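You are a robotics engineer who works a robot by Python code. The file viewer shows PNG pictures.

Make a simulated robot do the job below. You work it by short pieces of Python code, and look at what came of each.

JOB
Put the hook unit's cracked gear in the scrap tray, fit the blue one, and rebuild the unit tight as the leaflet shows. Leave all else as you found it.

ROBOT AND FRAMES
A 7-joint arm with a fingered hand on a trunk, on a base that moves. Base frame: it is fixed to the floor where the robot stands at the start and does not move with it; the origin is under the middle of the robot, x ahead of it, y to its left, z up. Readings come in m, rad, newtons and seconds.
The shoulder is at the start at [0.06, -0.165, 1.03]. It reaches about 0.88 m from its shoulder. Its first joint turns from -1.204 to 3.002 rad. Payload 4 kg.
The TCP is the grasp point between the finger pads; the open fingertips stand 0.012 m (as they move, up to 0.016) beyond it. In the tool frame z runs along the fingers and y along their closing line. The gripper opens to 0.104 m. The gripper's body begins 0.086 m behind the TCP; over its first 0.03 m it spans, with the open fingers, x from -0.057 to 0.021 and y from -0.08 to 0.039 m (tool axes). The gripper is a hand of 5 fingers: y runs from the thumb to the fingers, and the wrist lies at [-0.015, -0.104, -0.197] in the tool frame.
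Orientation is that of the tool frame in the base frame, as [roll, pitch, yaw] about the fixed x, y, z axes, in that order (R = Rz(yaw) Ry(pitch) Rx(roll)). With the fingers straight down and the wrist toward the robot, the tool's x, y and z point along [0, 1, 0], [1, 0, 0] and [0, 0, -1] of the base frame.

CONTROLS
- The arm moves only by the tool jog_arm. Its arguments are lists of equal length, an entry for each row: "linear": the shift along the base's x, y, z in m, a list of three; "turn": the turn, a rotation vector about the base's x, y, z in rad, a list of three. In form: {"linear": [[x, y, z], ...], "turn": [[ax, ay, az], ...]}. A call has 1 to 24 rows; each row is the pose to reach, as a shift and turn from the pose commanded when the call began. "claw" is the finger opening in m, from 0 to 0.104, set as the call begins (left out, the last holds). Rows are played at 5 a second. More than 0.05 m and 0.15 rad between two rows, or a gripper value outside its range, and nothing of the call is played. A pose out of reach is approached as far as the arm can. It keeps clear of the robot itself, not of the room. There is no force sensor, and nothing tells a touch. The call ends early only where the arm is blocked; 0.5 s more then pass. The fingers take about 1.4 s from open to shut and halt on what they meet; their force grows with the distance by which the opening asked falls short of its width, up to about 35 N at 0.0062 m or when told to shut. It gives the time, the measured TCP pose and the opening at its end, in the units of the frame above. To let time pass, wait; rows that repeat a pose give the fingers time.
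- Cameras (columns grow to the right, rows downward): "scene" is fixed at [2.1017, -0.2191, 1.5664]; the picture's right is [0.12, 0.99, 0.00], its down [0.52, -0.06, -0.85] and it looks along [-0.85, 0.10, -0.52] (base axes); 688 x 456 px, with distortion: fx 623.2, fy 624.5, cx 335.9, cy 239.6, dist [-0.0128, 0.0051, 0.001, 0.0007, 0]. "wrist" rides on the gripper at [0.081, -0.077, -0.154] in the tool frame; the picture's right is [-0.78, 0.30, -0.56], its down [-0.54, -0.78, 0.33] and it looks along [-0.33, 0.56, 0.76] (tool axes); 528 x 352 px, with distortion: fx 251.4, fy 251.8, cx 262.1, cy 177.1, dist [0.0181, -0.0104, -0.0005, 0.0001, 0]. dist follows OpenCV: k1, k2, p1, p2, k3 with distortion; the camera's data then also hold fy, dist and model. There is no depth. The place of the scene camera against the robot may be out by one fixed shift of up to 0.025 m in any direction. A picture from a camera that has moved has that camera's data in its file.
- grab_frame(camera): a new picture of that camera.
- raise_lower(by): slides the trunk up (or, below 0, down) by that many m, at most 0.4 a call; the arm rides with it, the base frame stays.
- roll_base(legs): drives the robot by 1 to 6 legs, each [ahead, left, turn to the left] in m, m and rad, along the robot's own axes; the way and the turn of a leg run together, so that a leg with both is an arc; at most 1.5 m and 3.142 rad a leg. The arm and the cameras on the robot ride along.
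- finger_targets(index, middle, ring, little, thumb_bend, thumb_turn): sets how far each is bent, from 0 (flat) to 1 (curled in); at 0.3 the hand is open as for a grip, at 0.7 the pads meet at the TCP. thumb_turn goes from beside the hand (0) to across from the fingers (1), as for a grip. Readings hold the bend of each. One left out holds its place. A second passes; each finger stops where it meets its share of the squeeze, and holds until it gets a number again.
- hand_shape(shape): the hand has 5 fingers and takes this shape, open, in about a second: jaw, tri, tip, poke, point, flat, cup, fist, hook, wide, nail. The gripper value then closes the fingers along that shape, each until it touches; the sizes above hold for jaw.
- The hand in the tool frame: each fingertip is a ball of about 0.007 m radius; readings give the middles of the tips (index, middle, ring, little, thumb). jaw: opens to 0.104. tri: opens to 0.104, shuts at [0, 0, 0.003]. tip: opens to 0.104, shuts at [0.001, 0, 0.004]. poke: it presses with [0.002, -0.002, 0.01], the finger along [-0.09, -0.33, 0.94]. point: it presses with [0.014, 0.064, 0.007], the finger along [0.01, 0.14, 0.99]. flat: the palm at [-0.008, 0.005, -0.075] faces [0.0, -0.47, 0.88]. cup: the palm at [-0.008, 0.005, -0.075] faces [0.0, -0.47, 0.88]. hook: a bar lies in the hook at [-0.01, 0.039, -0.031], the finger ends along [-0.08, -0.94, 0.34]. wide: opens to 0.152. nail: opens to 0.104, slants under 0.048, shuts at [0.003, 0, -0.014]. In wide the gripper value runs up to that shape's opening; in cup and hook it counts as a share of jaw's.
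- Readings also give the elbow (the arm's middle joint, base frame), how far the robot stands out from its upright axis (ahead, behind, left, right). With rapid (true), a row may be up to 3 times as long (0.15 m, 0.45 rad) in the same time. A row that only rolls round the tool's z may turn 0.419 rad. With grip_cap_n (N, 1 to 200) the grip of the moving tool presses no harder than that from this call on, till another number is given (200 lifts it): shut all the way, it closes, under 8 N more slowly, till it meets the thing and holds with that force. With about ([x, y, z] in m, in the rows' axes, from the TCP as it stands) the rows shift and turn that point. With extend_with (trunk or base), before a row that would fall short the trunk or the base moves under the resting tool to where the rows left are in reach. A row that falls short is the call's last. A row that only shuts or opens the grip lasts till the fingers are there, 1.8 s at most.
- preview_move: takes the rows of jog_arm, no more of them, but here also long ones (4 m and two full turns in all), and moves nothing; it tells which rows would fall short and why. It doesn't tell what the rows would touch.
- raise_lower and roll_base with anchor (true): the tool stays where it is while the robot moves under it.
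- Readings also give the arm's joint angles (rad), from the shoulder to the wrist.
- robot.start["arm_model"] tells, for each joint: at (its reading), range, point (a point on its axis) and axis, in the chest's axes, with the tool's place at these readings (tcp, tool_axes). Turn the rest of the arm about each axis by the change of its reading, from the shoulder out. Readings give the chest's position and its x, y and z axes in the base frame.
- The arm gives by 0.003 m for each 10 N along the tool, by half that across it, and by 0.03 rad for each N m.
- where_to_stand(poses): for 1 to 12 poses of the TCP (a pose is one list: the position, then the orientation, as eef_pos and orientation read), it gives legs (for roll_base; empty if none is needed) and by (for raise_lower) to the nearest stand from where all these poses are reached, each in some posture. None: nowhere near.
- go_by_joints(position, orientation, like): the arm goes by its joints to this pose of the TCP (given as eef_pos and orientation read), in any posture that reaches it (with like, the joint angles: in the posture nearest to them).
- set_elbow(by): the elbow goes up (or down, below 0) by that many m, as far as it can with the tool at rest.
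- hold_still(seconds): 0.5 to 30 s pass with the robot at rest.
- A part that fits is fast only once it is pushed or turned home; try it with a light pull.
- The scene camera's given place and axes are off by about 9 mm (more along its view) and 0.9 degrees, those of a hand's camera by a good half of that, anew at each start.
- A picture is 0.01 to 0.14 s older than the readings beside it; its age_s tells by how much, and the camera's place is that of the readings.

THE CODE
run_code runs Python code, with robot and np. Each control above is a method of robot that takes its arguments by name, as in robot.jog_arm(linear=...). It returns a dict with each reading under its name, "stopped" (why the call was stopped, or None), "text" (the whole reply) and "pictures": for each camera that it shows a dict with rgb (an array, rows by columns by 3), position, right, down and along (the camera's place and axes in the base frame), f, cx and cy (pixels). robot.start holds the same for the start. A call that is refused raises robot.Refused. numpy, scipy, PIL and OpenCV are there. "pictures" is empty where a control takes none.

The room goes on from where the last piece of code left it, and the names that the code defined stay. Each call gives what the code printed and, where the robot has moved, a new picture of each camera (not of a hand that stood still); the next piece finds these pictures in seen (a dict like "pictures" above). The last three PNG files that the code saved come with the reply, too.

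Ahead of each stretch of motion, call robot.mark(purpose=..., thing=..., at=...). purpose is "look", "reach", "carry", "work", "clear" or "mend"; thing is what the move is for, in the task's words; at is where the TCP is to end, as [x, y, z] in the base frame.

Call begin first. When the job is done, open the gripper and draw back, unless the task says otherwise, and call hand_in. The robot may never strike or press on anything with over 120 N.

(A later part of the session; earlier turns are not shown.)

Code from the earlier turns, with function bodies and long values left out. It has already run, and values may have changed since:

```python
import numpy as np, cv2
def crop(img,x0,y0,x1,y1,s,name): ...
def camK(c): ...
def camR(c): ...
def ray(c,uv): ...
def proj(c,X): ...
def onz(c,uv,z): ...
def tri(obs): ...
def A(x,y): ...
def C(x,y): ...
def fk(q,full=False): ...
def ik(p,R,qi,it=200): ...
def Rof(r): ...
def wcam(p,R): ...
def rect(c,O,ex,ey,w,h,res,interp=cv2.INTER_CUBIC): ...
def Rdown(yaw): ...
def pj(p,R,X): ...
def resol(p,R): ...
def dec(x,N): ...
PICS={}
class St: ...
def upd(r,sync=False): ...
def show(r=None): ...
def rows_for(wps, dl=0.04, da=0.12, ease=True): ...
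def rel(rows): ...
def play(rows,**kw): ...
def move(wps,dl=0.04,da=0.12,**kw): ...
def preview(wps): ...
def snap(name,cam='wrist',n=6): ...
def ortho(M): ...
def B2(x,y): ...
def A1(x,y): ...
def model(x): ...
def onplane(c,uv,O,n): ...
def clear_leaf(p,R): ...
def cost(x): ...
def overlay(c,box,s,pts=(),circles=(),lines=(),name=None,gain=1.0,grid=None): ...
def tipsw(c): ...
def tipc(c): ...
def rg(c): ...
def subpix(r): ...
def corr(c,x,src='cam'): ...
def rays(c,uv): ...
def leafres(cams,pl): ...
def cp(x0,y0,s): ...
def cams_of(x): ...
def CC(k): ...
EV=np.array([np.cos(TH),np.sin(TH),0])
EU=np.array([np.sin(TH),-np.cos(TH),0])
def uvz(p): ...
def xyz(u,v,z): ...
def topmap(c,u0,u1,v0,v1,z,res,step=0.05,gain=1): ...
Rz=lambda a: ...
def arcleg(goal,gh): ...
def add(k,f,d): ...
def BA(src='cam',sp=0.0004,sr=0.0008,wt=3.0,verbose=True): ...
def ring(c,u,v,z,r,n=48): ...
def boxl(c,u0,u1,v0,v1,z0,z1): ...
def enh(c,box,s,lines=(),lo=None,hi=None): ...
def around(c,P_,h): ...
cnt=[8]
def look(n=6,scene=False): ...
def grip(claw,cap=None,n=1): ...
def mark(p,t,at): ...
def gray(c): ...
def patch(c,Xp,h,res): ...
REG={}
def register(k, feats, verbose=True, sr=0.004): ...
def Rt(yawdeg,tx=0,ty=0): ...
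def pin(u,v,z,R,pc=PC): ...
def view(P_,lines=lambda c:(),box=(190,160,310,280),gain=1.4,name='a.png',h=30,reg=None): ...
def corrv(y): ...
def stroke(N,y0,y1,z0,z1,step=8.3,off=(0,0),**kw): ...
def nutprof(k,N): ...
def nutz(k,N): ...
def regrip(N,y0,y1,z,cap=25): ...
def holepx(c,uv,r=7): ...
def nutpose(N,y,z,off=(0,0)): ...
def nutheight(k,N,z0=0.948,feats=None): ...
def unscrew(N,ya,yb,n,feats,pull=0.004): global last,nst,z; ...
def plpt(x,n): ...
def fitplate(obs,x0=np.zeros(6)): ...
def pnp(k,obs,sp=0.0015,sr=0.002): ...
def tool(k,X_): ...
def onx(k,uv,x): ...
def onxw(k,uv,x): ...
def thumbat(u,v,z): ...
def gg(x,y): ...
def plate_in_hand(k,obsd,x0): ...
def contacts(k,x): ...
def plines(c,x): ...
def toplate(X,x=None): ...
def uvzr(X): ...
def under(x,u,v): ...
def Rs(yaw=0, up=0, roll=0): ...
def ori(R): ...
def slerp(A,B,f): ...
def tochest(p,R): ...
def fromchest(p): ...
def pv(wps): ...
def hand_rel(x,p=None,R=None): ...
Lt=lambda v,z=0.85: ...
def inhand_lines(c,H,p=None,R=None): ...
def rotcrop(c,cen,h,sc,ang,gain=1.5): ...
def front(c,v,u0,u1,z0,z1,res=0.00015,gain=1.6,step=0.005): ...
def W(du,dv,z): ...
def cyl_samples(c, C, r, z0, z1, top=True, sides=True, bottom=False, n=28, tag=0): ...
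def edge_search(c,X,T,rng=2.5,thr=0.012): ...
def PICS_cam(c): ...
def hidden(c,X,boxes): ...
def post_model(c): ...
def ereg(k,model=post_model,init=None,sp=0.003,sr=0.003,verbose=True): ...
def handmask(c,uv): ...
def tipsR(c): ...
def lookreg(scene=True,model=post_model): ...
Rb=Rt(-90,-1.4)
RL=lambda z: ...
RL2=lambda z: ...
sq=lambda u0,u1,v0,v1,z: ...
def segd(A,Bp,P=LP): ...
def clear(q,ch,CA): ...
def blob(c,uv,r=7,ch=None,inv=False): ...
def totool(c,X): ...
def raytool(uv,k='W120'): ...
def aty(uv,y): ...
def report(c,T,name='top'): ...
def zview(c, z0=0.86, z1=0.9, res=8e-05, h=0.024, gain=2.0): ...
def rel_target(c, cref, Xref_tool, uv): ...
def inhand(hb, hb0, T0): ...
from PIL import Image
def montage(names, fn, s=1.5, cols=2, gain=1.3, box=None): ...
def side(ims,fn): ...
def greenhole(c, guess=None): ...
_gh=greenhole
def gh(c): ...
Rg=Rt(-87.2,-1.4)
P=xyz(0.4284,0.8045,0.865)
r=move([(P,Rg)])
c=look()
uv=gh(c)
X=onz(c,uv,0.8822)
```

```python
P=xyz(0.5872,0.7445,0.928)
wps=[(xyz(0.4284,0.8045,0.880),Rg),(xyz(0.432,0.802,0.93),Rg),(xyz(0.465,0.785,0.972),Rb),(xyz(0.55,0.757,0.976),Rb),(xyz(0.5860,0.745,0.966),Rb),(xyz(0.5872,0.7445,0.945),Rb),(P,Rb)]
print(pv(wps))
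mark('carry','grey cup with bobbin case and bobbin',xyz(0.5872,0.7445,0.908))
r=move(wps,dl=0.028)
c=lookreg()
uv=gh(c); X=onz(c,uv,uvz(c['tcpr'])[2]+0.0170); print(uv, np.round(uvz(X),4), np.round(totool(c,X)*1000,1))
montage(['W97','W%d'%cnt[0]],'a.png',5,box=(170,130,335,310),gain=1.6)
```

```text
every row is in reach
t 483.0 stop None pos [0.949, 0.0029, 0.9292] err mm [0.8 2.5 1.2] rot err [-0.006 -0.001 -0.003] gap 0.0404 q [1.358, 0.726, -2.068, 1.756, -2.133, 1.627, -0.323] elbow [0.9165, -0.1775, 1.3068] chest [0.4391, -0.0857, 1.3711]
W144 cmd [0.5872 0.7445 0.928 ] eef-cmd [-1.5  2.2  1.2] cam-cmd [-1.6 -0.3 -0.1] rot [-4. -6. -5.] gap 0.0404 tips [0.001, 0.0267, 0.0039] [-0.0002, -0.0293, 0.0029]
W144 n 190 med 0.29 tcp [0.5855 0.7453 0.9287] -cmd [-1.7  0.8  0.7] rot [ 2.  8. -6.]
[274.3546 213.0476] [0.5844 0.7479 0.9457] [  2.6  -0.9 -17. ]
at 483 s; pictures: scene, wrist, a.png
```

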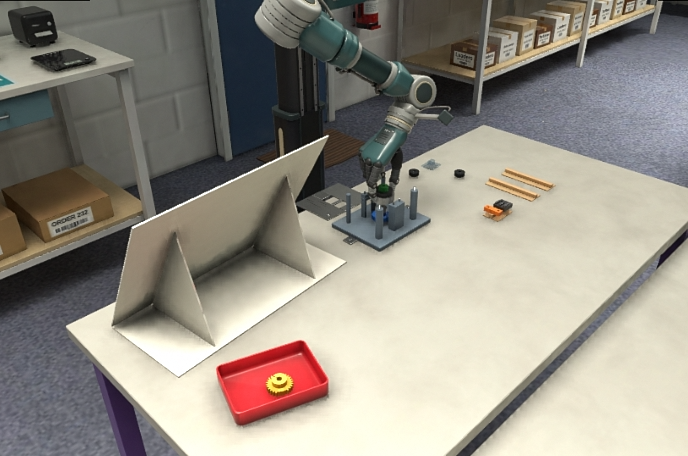

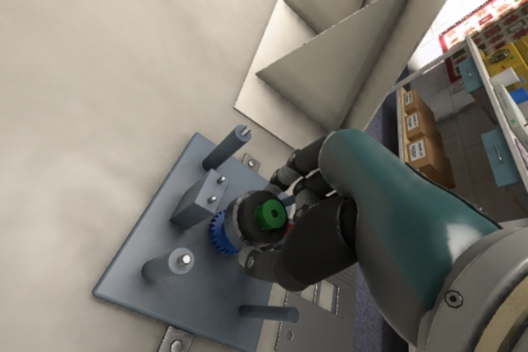

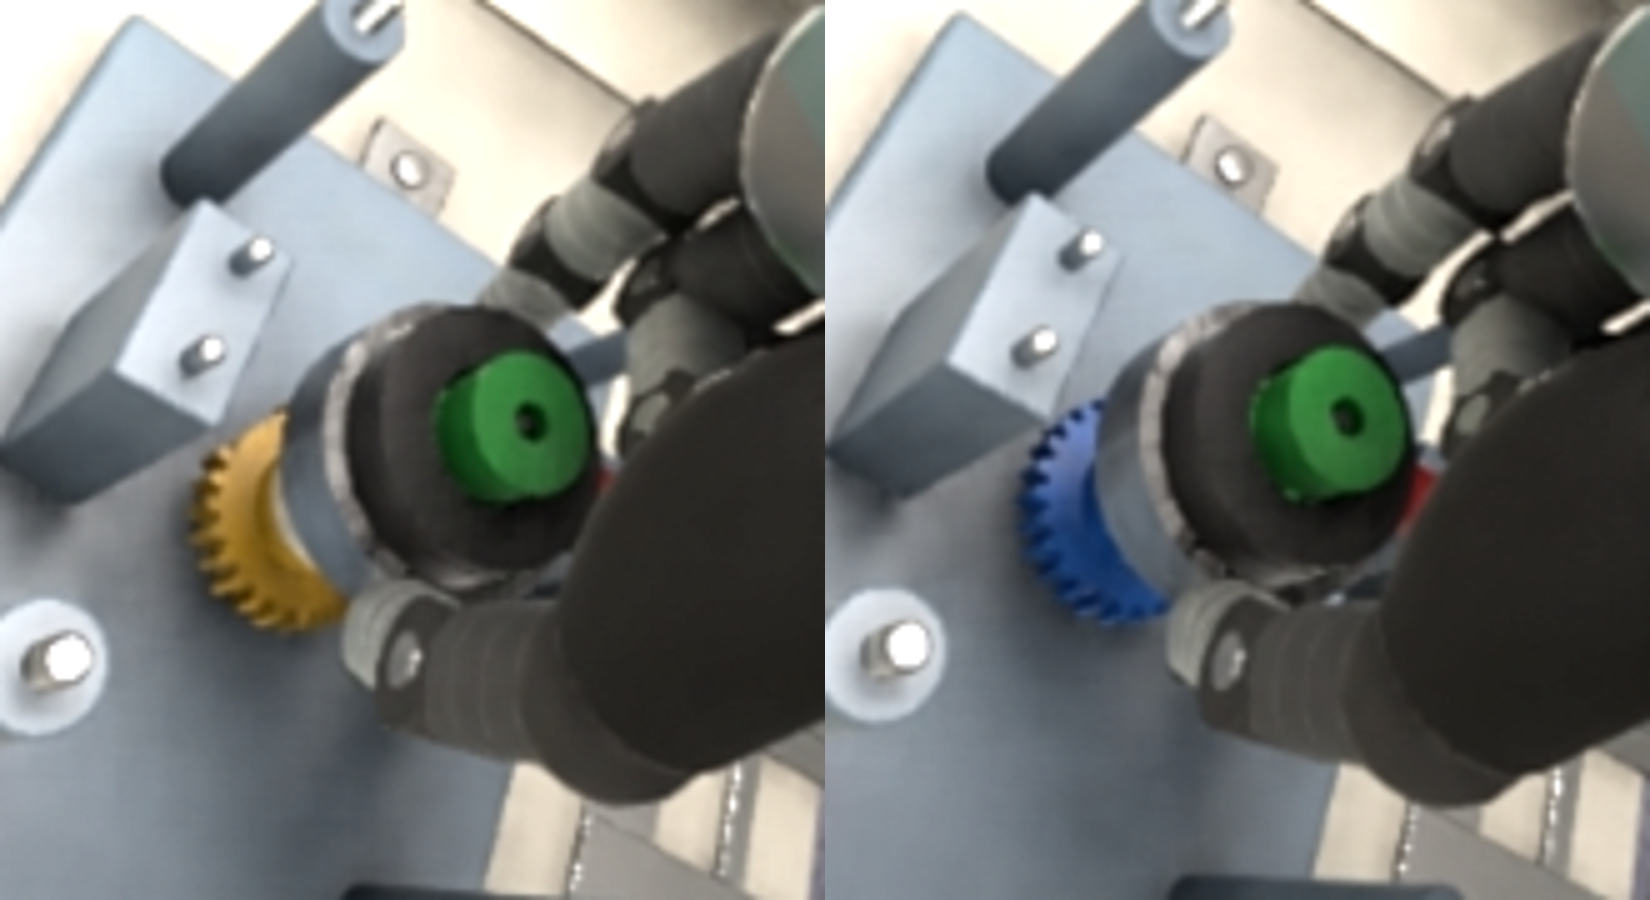

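```python
for k in ['W96','W97','W144']:
    c=REG[k]; from scipy.spatial.transform import Rotation as Rot
    w=Rot.from_matrix(c['Rr']@Rb.T).as_rotvec(); print(k, np.round([w@EU,w@EV,w[2]],4))
P=xyz(0.5894,0.7420,0.9165)
r=move([(xyz(0.5894,0.7420,0.922),Rb),(P,Rb)])
c=lookreg(False)
uv=gh(c); X=onz(c,uv,uvz(c['tcpr'])[2]+0.0170); print(uv, np.round(uvz(X),4), np.round(totool(c,X)*1000,1))
```

```text
W96 [0.0066 0.0112 0.0025]
W97 [0.0027 0.0154 0.0008]
W144 [ 0.0024  0.008  -0.0058]
t 483.8 stop None pos [0.9475, -0.0014, 0.9163] err mm [-0.1  1.5 -0.2] rot err [ 0.003 -0.     0.004] gap 0.0404 q [1.337, 0.728, -2.077, 1.742, -2.157, 1.597, -0.323] elbow [0.9168, -0.1826, 1.3005] chest [0.4391, -0.0859, 1.3711]
W145 cmd [0.5894 0.742  0.9165] eef-cmd [-1.2  0.9 -0.2] cam-cmd [-1.  -1.  -0.2] rot [0. 1. 4.] gap 0.0404 tips [0.001, 0.0267, 0.0039] [-0.0002, -0.0293, 0.0029]
W145 n 190 med 0.26 tcp [0.5887 0.7426 0.9159] -cmd [-0.7  0.6 -0.6] rot [ 6. 13.  3.]
[273.6153 212.6814] [0.5876 0.7458 0.9329] [  3.3  -0.9 -17. ]
at 484 s; pictures: scene, wrist
```

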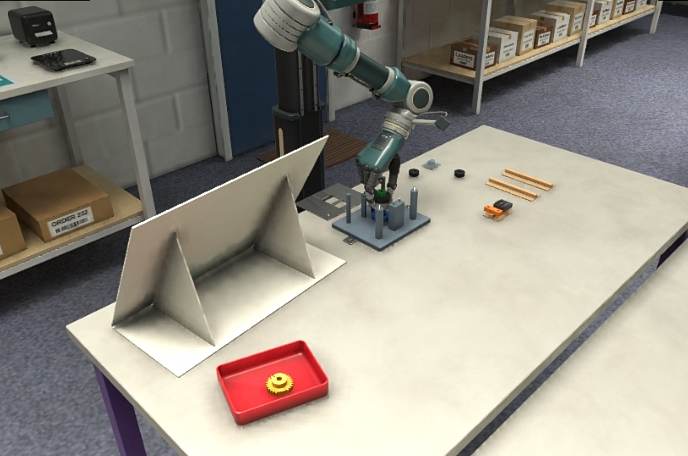

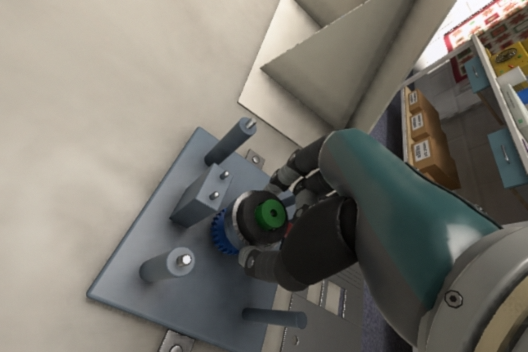

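```python
montage(['W143','W144','W145','W96'],'a.png',7,box=(210,175,320,275),gain=1.7)
c=look(scene=True)
uv=gh(c); print(uv)
def sc(k,box=(355,170,415,230),s=12,gain=1.4):
    im=np.clip(PICS[k]['rgb'].astype(float)*gain,0,255).astype(np.uint8)
    im=Image.fromarray(im).crop(box); return im.resize((im.width*s,im.height*s),Image.BICUBIC)
side([sc('S96'),sc('S%d'%cnt[0])],'b.png')
```

```text
W146 cmd [0.5894 0.742  0.9165] eef-cmd [-1.2  0.9 -0.2] cam-cmd [-1.  -1.  -0.2] rot [0. 1. 4.] gap 0.0404 tips [0.001, 0.0267, 0.0039] [-0.0002, -0.0293, 0.0029]
[273.6108 212.6889]
at 484 s; pictures: a.png, b.png
```

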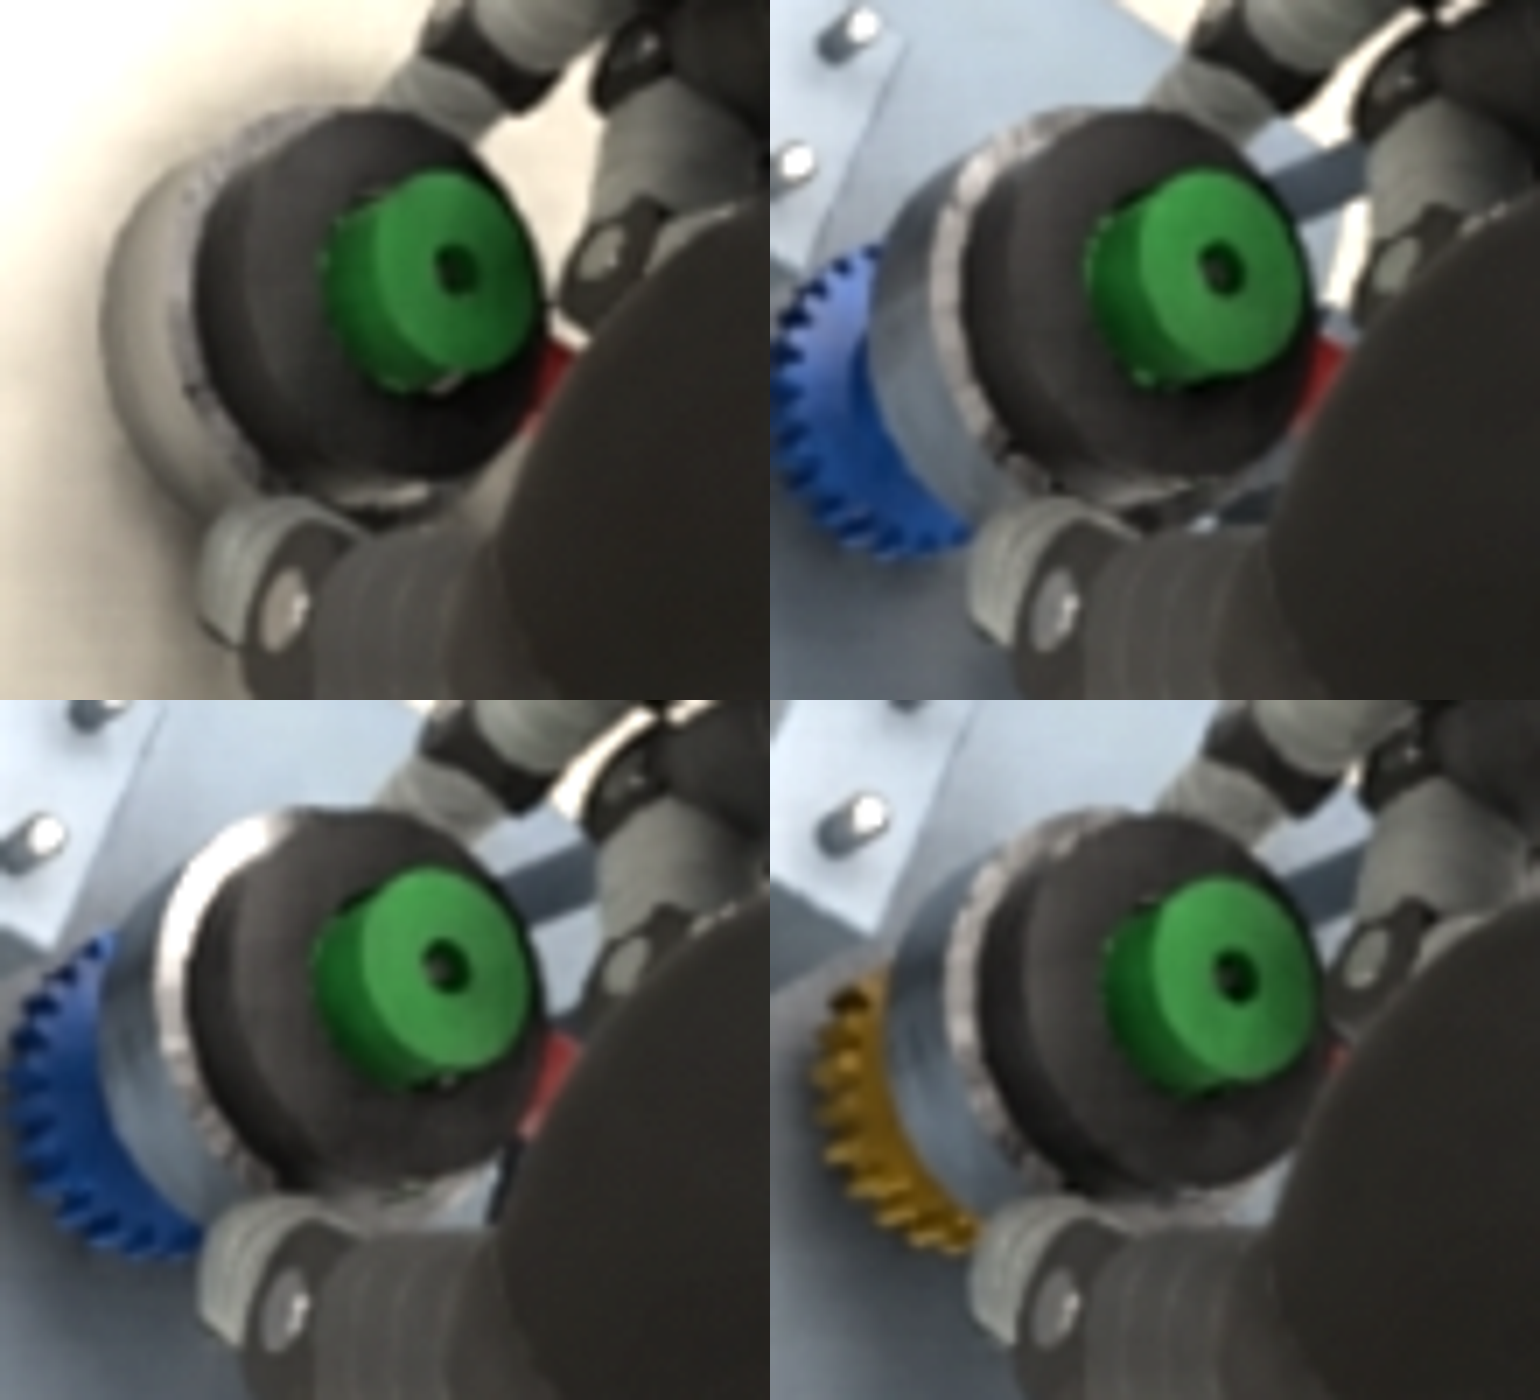

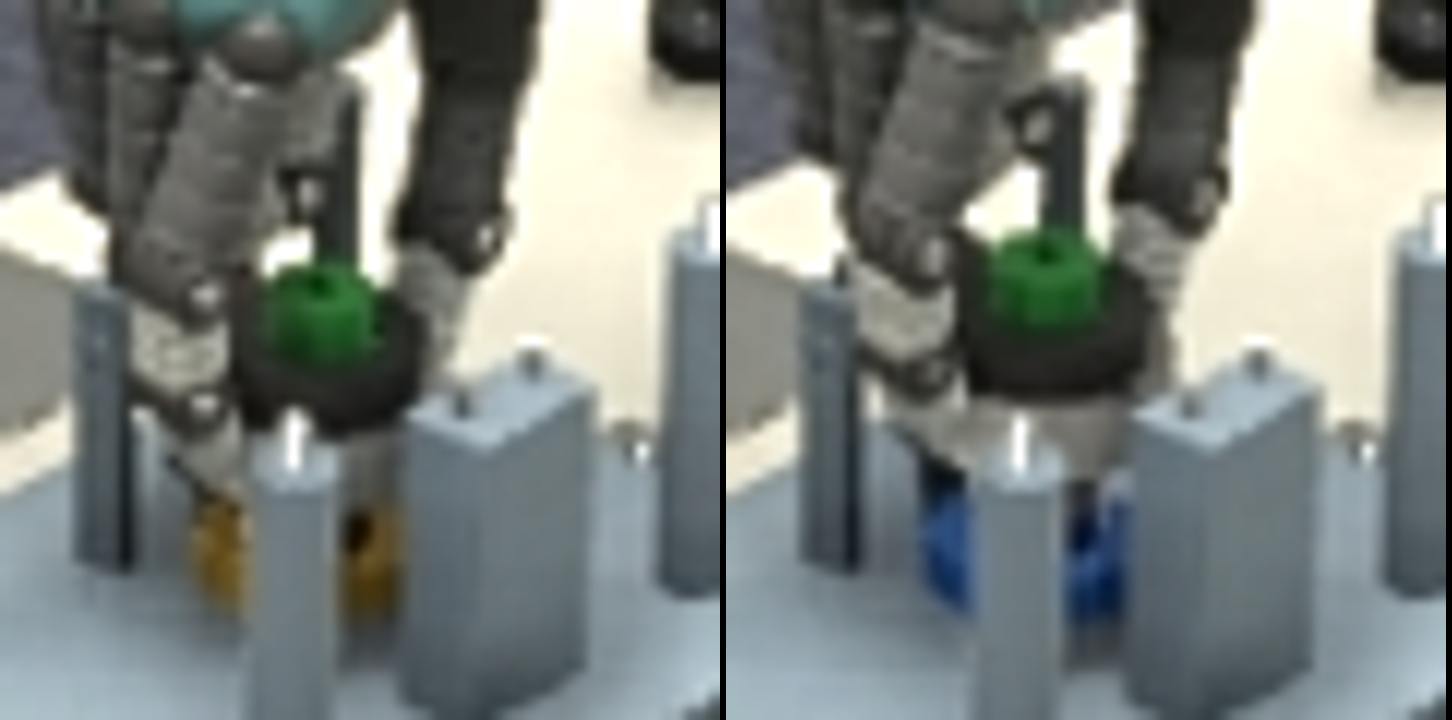

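```python
ims=[]
for k in ['W96','W97','W144','W145']:
    c=REG[k]; z=uvz(c['tcpr'])[2]+0.0091
    ims.append(topmap(c,0.572,0.602,0.708,0.738,z,0.00007,0.002,2.2))
side(ims,'a.png')
```

```text
at 484 s; pictures: a.png
```

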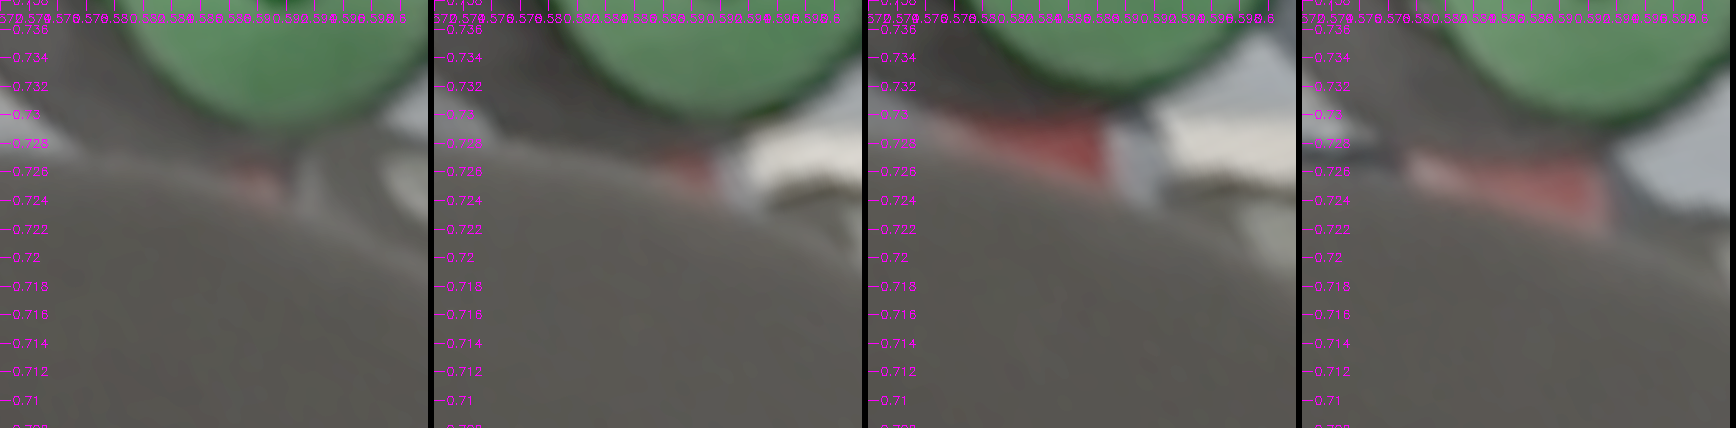

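```python
def cupcheck(scene=False):
    c=lookreg(scene)
    uv=gh(c); X=onz(c,uv,uvz(c['tcpr'])[2]+0.0170); print('hole',uv, np.round(uvz(X),4), np.round(totool(c,X)*1000,1))
    return c
r=move([(xyz(0.5887,0.7417,0.9150),Rb),(xyz(0.5887,0.7417,0.9120),Rb)])
c=cupcheck()
montage(['W145','W%d'%cnt[0]],'a.png',7,box=(210,175,320,275),gain=1.7)
```

```text
t 484.5 stop None pos [0.9464, -0.0017, 0.9114] err mm [-0.5  0.8 -0.6] rot err [-0.001  0.002 -0.002] gap 0.0404 q [1.326, 0.721, -2.079, 1.728, -2.157, 1.592, -0.319] elbow [0.9171, -0.176, 1.2965] chest [0.4392, -0.0858, 1.3711]
W147 cmd [0.5887 0.7417 0.912 ] eef-cmd [-1.   0.1 -0.6] cam-cmd [-0.4 -0.  -1.9] rot [-1.  0. -0.] gap 0.0404 tips [0.001, 0.0267, 0.0039] [-0.0002, -0.0293, 0.0029]
W147 n 189 med 0.28 tcp [0.5885 0.7426 0.9114] -cmd [-0.2  0.9 -0.6] rot [ 3. 12. -2.]
hole [272.3795 212.4713] [0.5869 0.7469 0.9284] [  4.3  -1.3 -17. ]
at 484 s; pictures: scene, wrist, a.png
```

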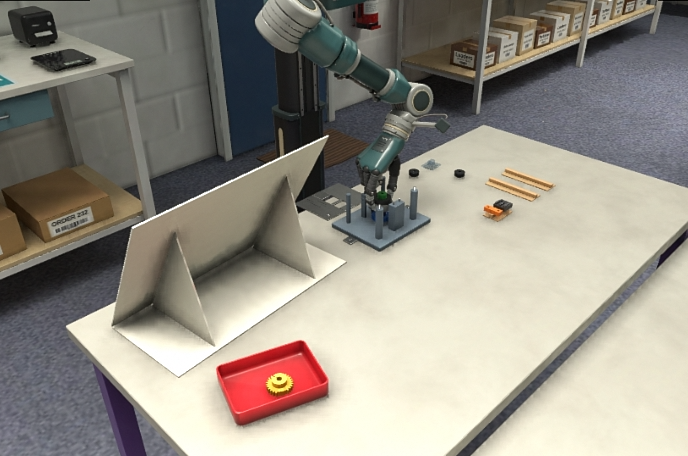

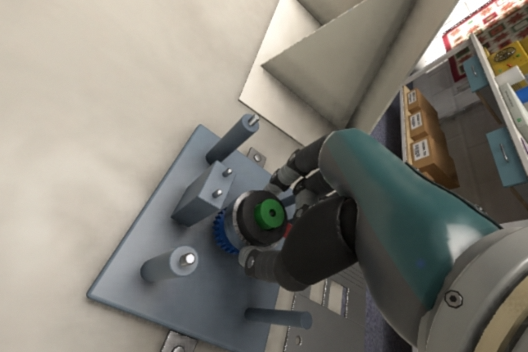

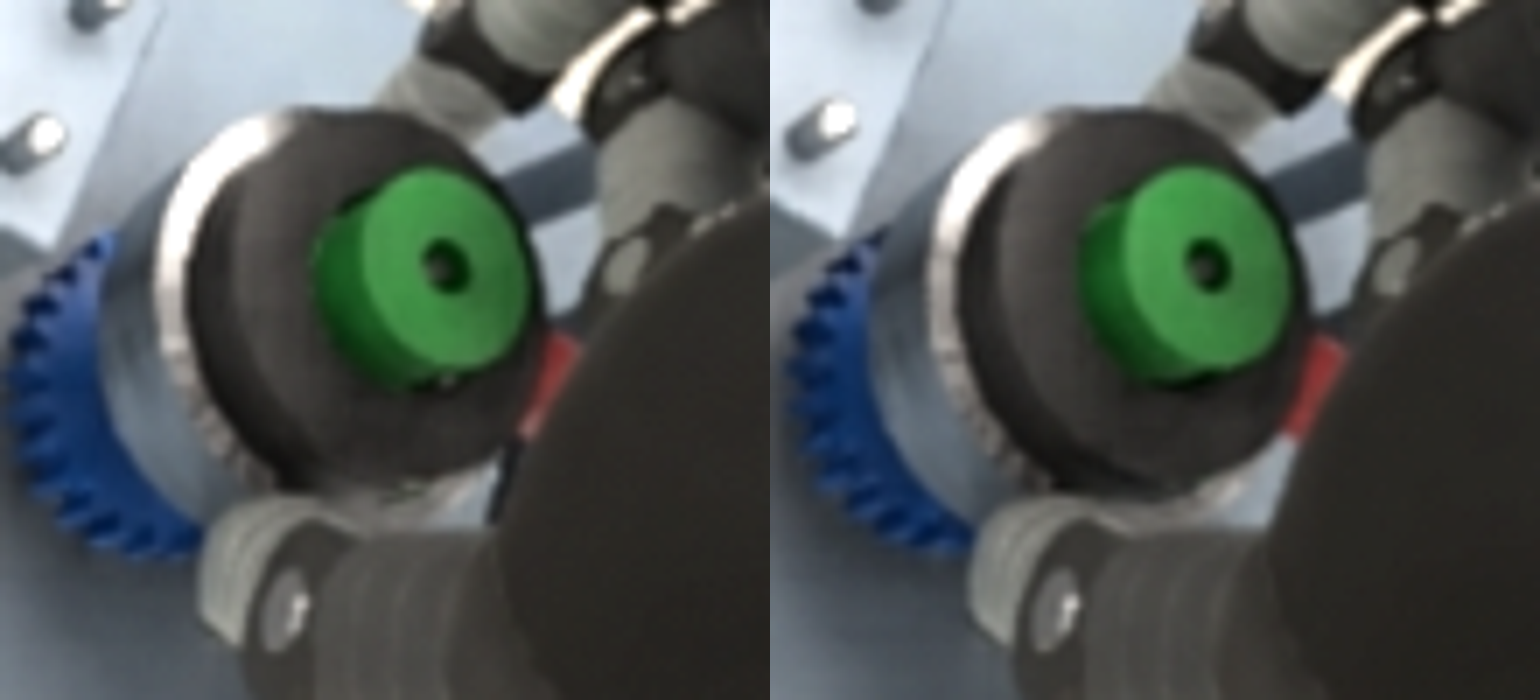

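```python
ims=[]
for k in ['W96','W145','W147']:
    c=REG[k]; z=uvz(c['tcpr'])[2]+0.0091
    ims.append(topmap(c,0.560,0.612,0.715,0.775,z,0.00009,0.005,2.2))
side(ims,'a.png')
c=look(scene=True)
side([sc('S96'),sc('S%d'%cnt[0])],'b.png')
for k in ['W101','W102','W134','W135','W136','W137','W138','W139']:
    if k in PICS: print(k, np.round(uvz(PICS[k]['cmd'][0]),4), k in REG)
```

```text
W148 cmd [0.5887 0.7417 0.912 ] eef-cmd [-1.   0.1 -0.6] cam-cmd [-0.4 -0.  -1.9] rot [-1.  0. -0.] gap 0.0404 tips [0.001, 0.0267, 0.0039] [-0.0002, -0.0293, 0.0029]
W101 [0.5885 0.7468 0.9204] True
W102 [0.5897 0.7468 0.8942] True
W134 [0.5854 0.7461 0.9088] True
W135 [0.5866 0.7466 0.9091] True
W136 [0.5871 0.7466 0.9031] True
W137 [0.5871 0.7454 0.9031] True
W138 [0.5871 0.7454 0.8916] True
W139 [0.5871 0.7454 0.8936] True
at 484 s; pictures: a.png, b.png
```

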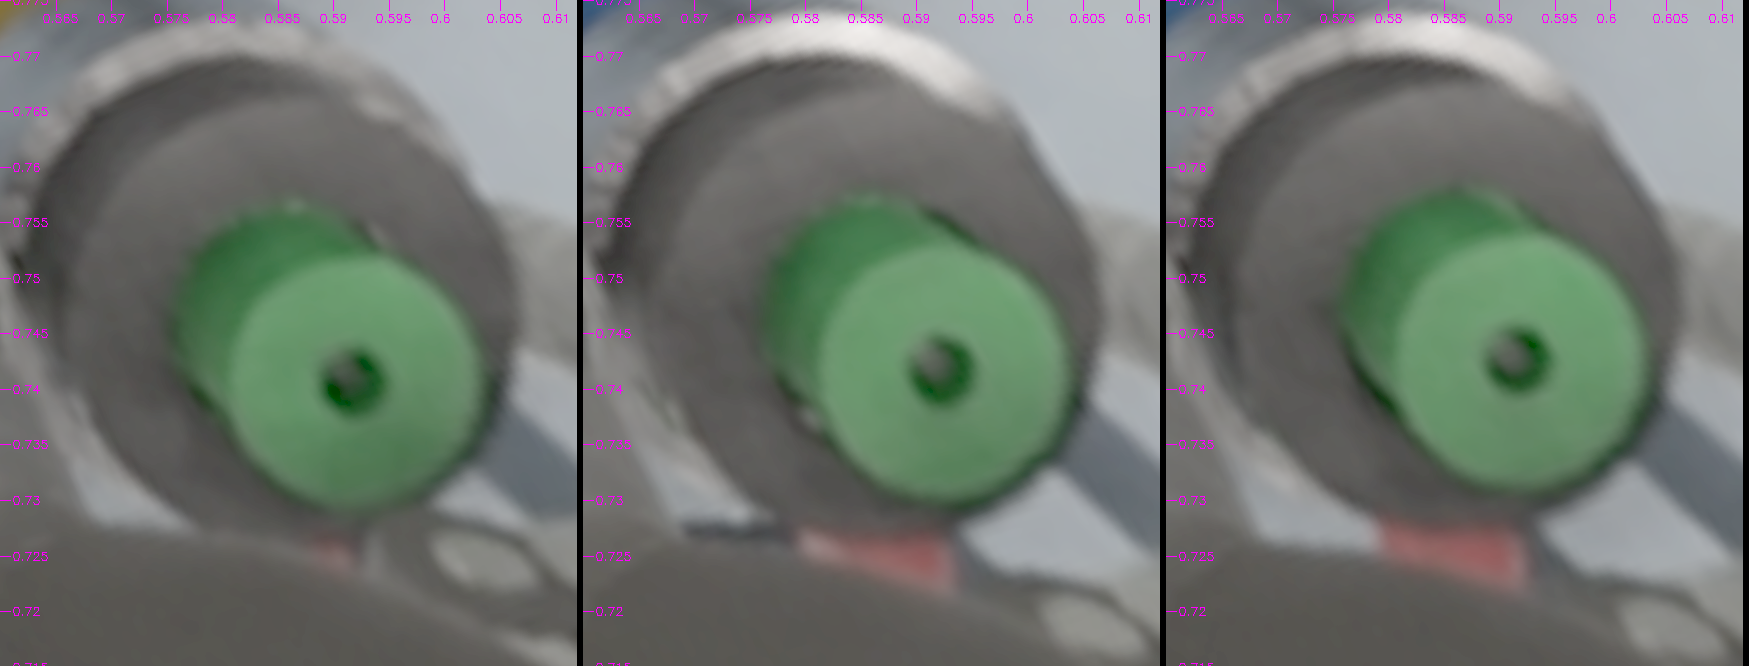

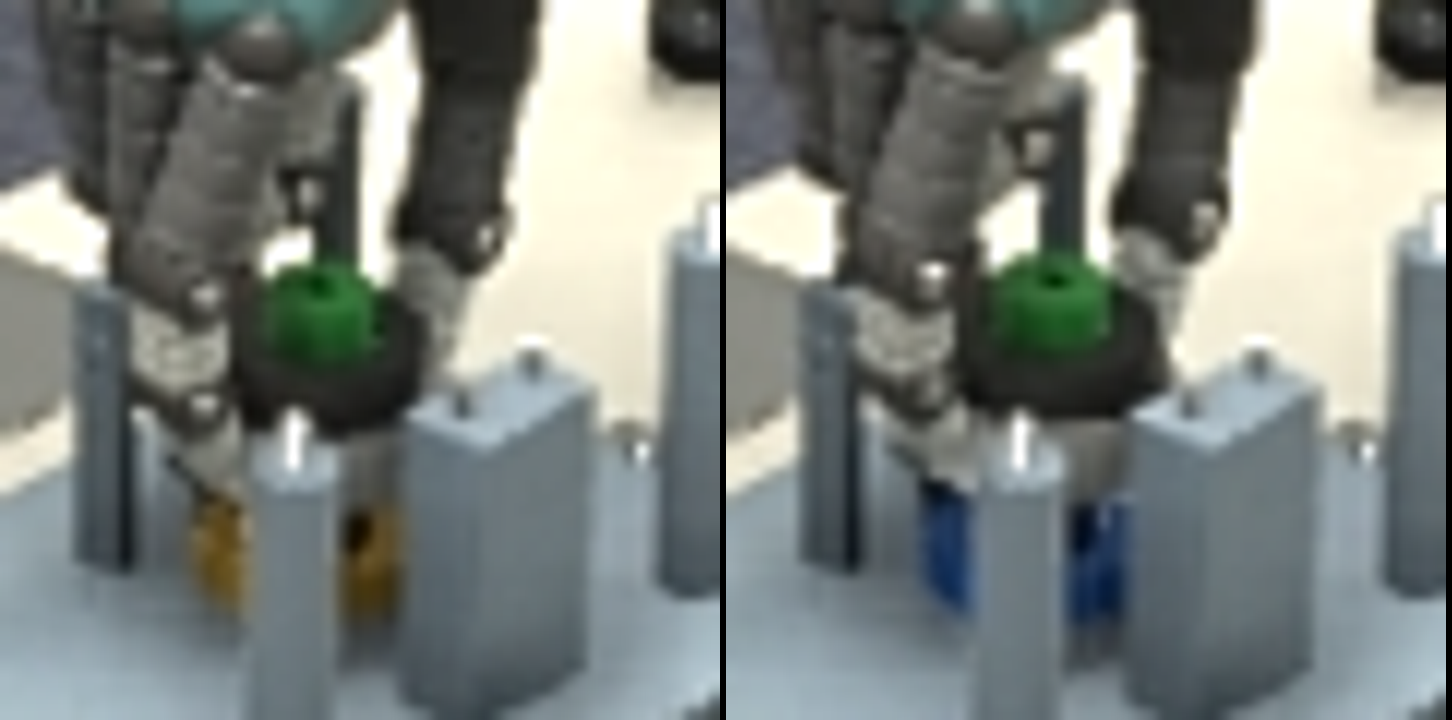

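```python
r=move([(xyz(0.5887,0.7409,0.9118),Rb),(xyz(0.5887,0.7409,0.9085),Rb)])
c=cupcheck(True)
ims=[]
for k in ['W96','W147','W%d'%cnt[0]]:
    c=REG[k]; z=uvz(c['tcpr'])[2]+0.0091
    ims.append(topmap(c,0.560,0.612,0.715,0.785,z,0.00009,0.005,2.2))
side(ims,'a.png')
side([sc('S96'),sc('S%d'%cnt[0])],'b.png')
```

```text
t 485.1 stop None pos [0.9466, -0.0024, 0.9089] err mm [0.3 0.6 0.4] rot err [-0.002 -0.001  0.001] gap 0.0405 q [1.321, 0.719, -2.079, 1.726, -2.162, 1.59, -0.314] elbow [0.9148, -0.1788, 1.2933] chest [0.4395, -0.0858, 1.3712]
W149 cmd [0.5887 0.7409 0.9085] eef-cmd [-0.3  0.6  0.4] cam-cmd [-0.6  0.1 -0.7] rot [-2. -0. -1.] gap 0.0405 tips [0.001, 0.0267, 0.0039] [-0.0002, -0.0293, 0.0029]
W149 n 189 med 0.29 tcp [0.5882 0.7413 0.9087] -cmd [-0.5  0.4  0.2] rot [ 4. 13. -2.]
hole [273.205  212.3682] [0.5871 0.745  0.9257] [  3.7  -0.9 -17. ]
at 485 s; pictures: scene, wrist, a.png, b.png
```

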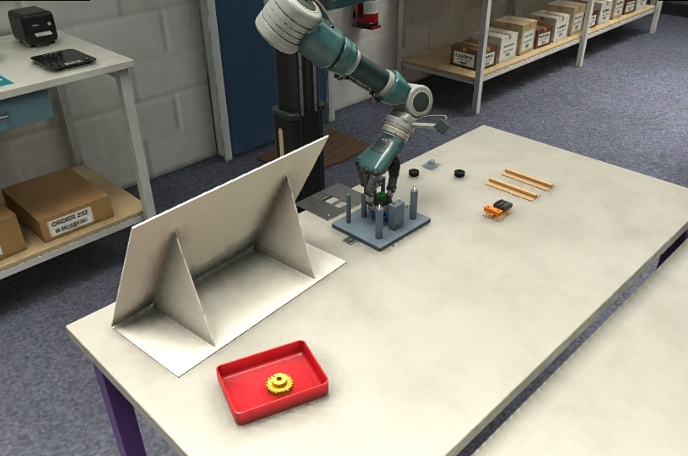

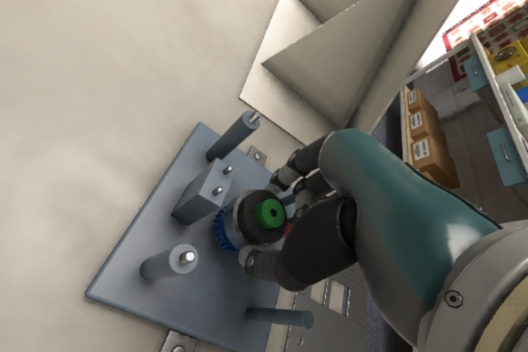

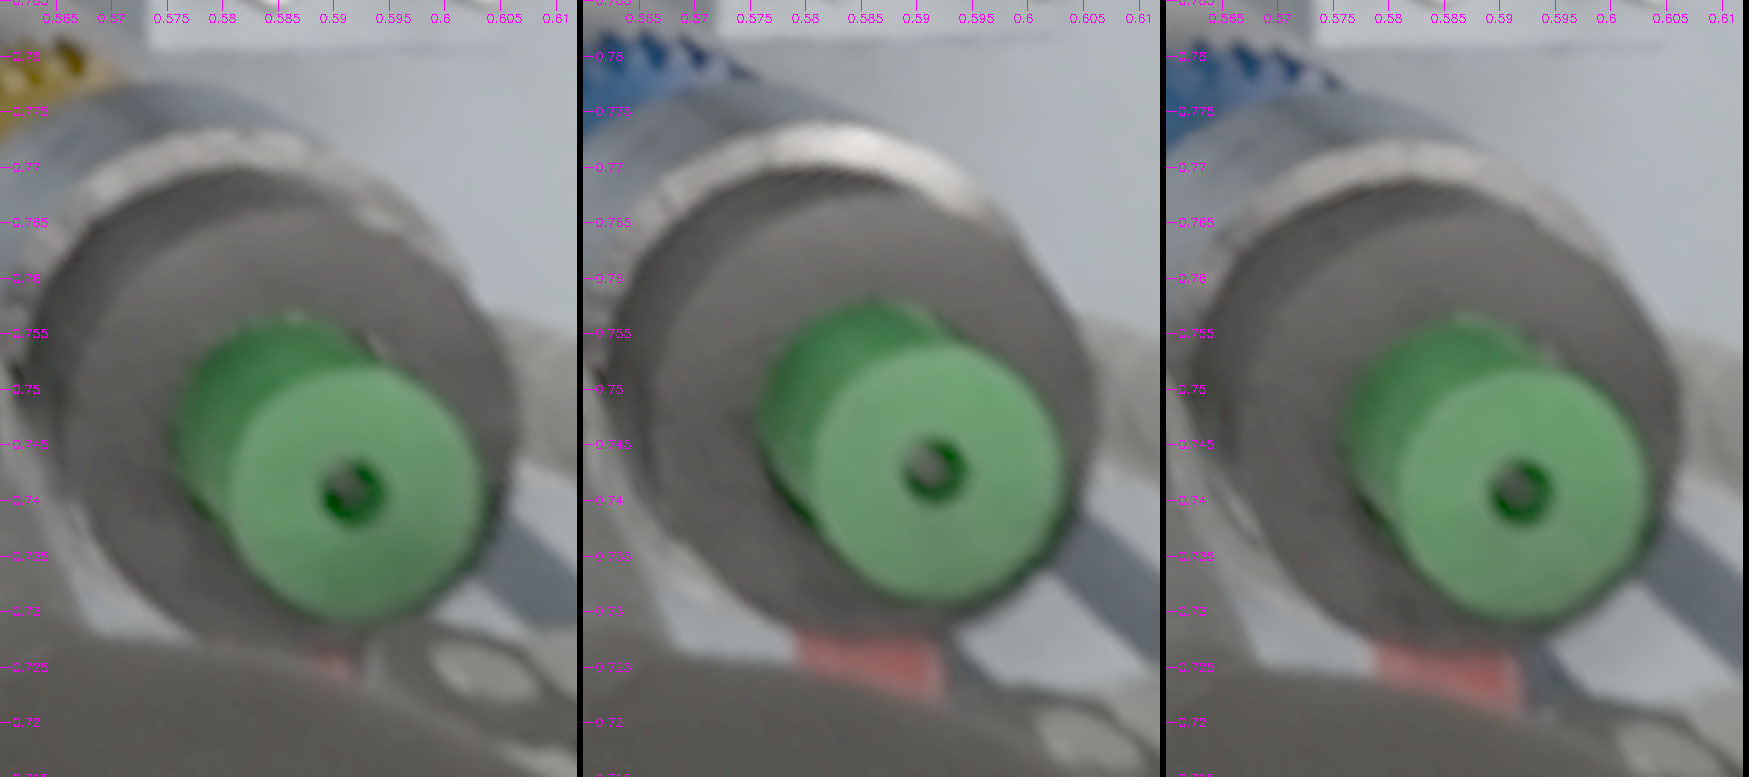

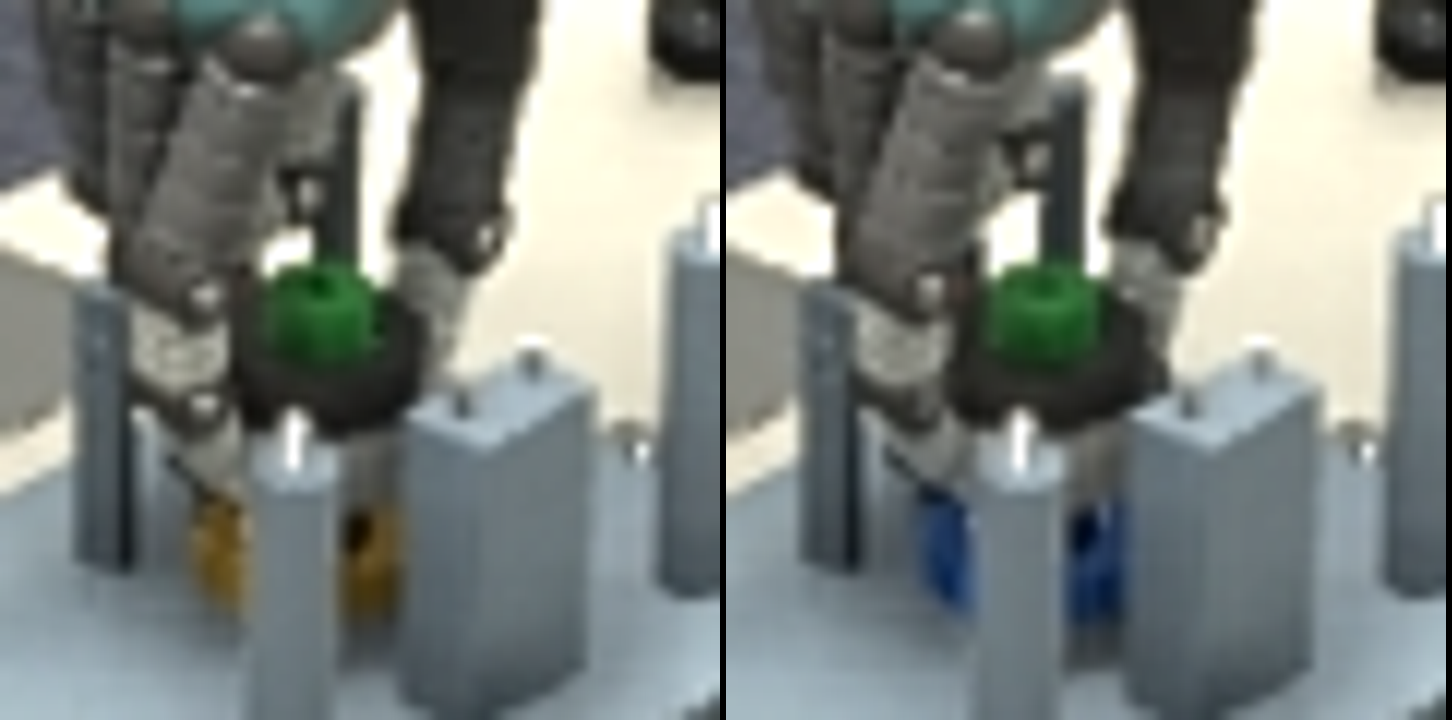

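```python
mark('work','grey cup with bobbin case and bobbin',xyz(0.5887,0.7413,0.9065))
r=move([(xyz(0.5887,0.7413,0.9065),Rb)])
c=cupcheck(True)
print(np.round(uvz(onz(c,gh(c),0.9257)),4))
ims=[]
for k in ['W96','W149','W%d'%cnt[0]]:
    c=REG[k]
    ims.append(topmap(c,0.555,0.612,0.715,0.785,0.911,0.0001,0.005,2.2))
side(ims,'a.png')
```

```text
t 485.7 stop None pos [0.9469, -0.0022, 0.9084] err mm [0.3 0.6 1.9] rot err [-0.002 -0.001  0.001] gap 0.0401 q [1.319, 0.717, -2.079, 1.723, -2.162, 1.588, -0.318] elbow [0.9151, -0.1794, 1.2956] chest [0.4388, -0.086, 1.3712]
W150 cmd [0.5887 0.7413 0.9065] eef-cmd [-0.3  0.6  1.9] cam-cmd [-0.5 -0.1  0.9] rot [-2. -0. -1.] gap 0.0401 tips [0.001, 0.0267, 0.0039] [-0.0002, -0.0293, 0.0029]
W150 n 191 med 0.26 tcp [0.5882 0.7416 0.9083] -cmd [-0.5  0.3  1.8] rot [ 3. 11. -2.]
hole [273.6012 212.2534] [0.5874 0.745  0.9253] [  3.4  -0.6 -17. ]
[0.5871 0.7453 0.9257]
at 486 s; pictures: scene, wrist, a.png
```

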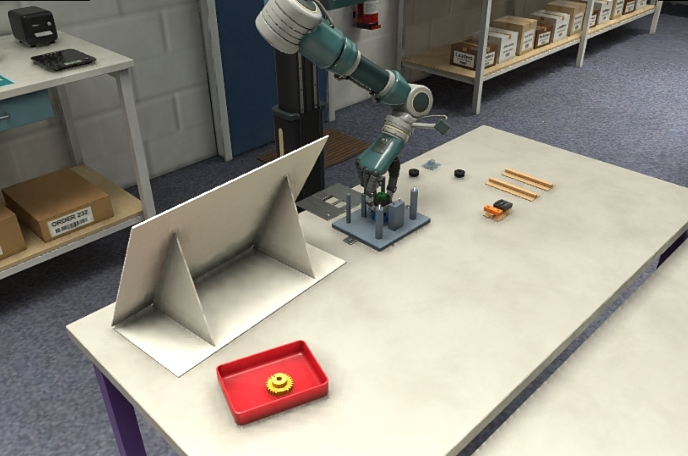

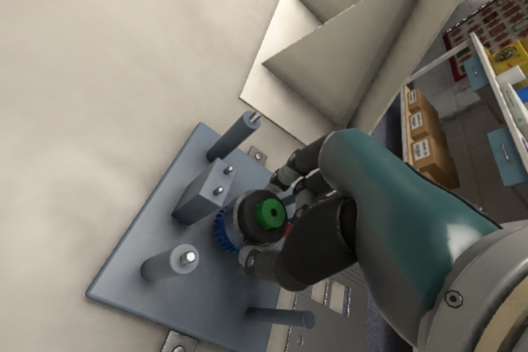

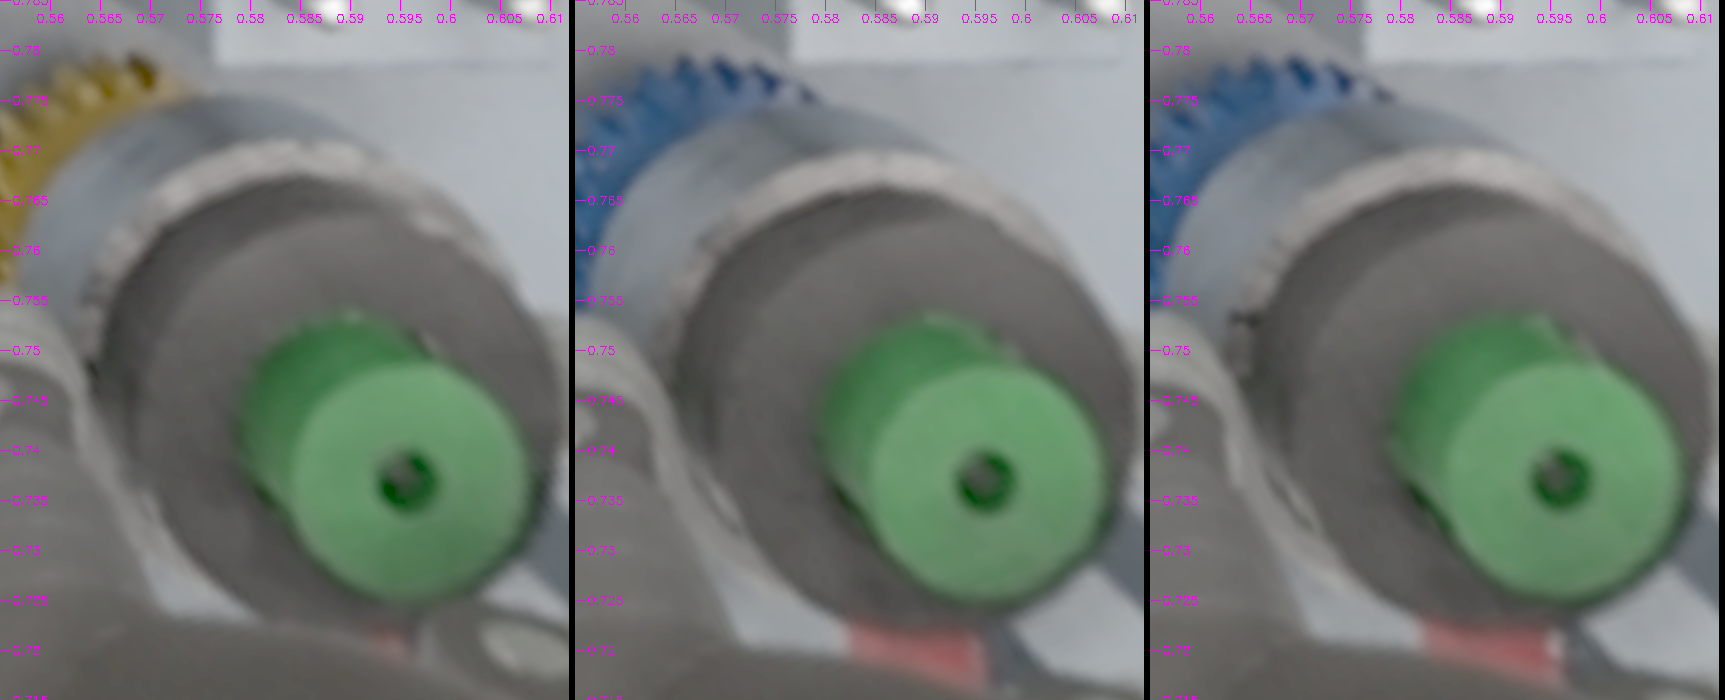

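```python
mark('clear','grey cup with bobbin case and bobbin',xyz(0.589,0.7445,0.9337))
r=move([(xyz(0.5887,0.7413,0.9078),Rb)])
grip(0.062,15)
r=move([(xyz(0.589,0.7440,0.920),Rb),(xyz(0.589,0.7455,0.9337),Rb)])
c=lookreg(True)
print(np.round(uvz(onz(c,gh(c),0.9257)),4))
ims=[]
for k in ['W95','W%d'%cnt[0]]:
    c=REG[k]
    ims.append(topmap(c,0.545,0.62,0.700,0.785,0.9175,0.0001,0.005,2.2))
side(ims,'a.png')
side([sc('S95'),sc('S%d'%cnt[0])],'b.png')
```

```text
t 486.1 stop None pos [0.9467, -0.0022, 0.9088] err mm [0.1 0.6 1. ] rot err [0.001 0.001 0.002] gap 0.0401 q [1.321, 0.717, -2.079, 1.724, -2.161, 1.588, -0.318] elbow [0.9151, -0.1794, 1.2956] chest [0.4391, -0.086, 1.3711]
gap 0.0629 bend [0.46, 0.93, 0.97, 0.97, 0.46, 1.0] None
t 488.2 stop None pos [0.9521, 0.0007, 0.9339] err mm [2.  1.1 0.2] rot err [ 0.001 -0.     0.002] gap 0.0626 q [1.368, 0.744, -2.061, 1.765, -2.135, 1.627, -0.34] elbow [0.9155, -0.1858, 1.3077] chest [0.4388, -0.0859, 1.3711]
W151 cmd [0.589  0.7455 0.9337] eef-cmd [0.4 2.3 0.2] cam-cmd [-0.3  2.2 -0.3] rot [ 0. -1. -1.] gap 0.0626 tips [0.0001, 0.0389, 0.004] [-0.0003, -0.0395, 0.0017]
W151 n 187 med 0.25 tcp [0.5893 0.7468 0.9342] -cmd [0.3 1.3 0.5] rot [ 1. 14. -3.]
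[0.5872 0.7457 0.9257]
at 488 s; pictures: scene, wrist, a.png, b.png
```

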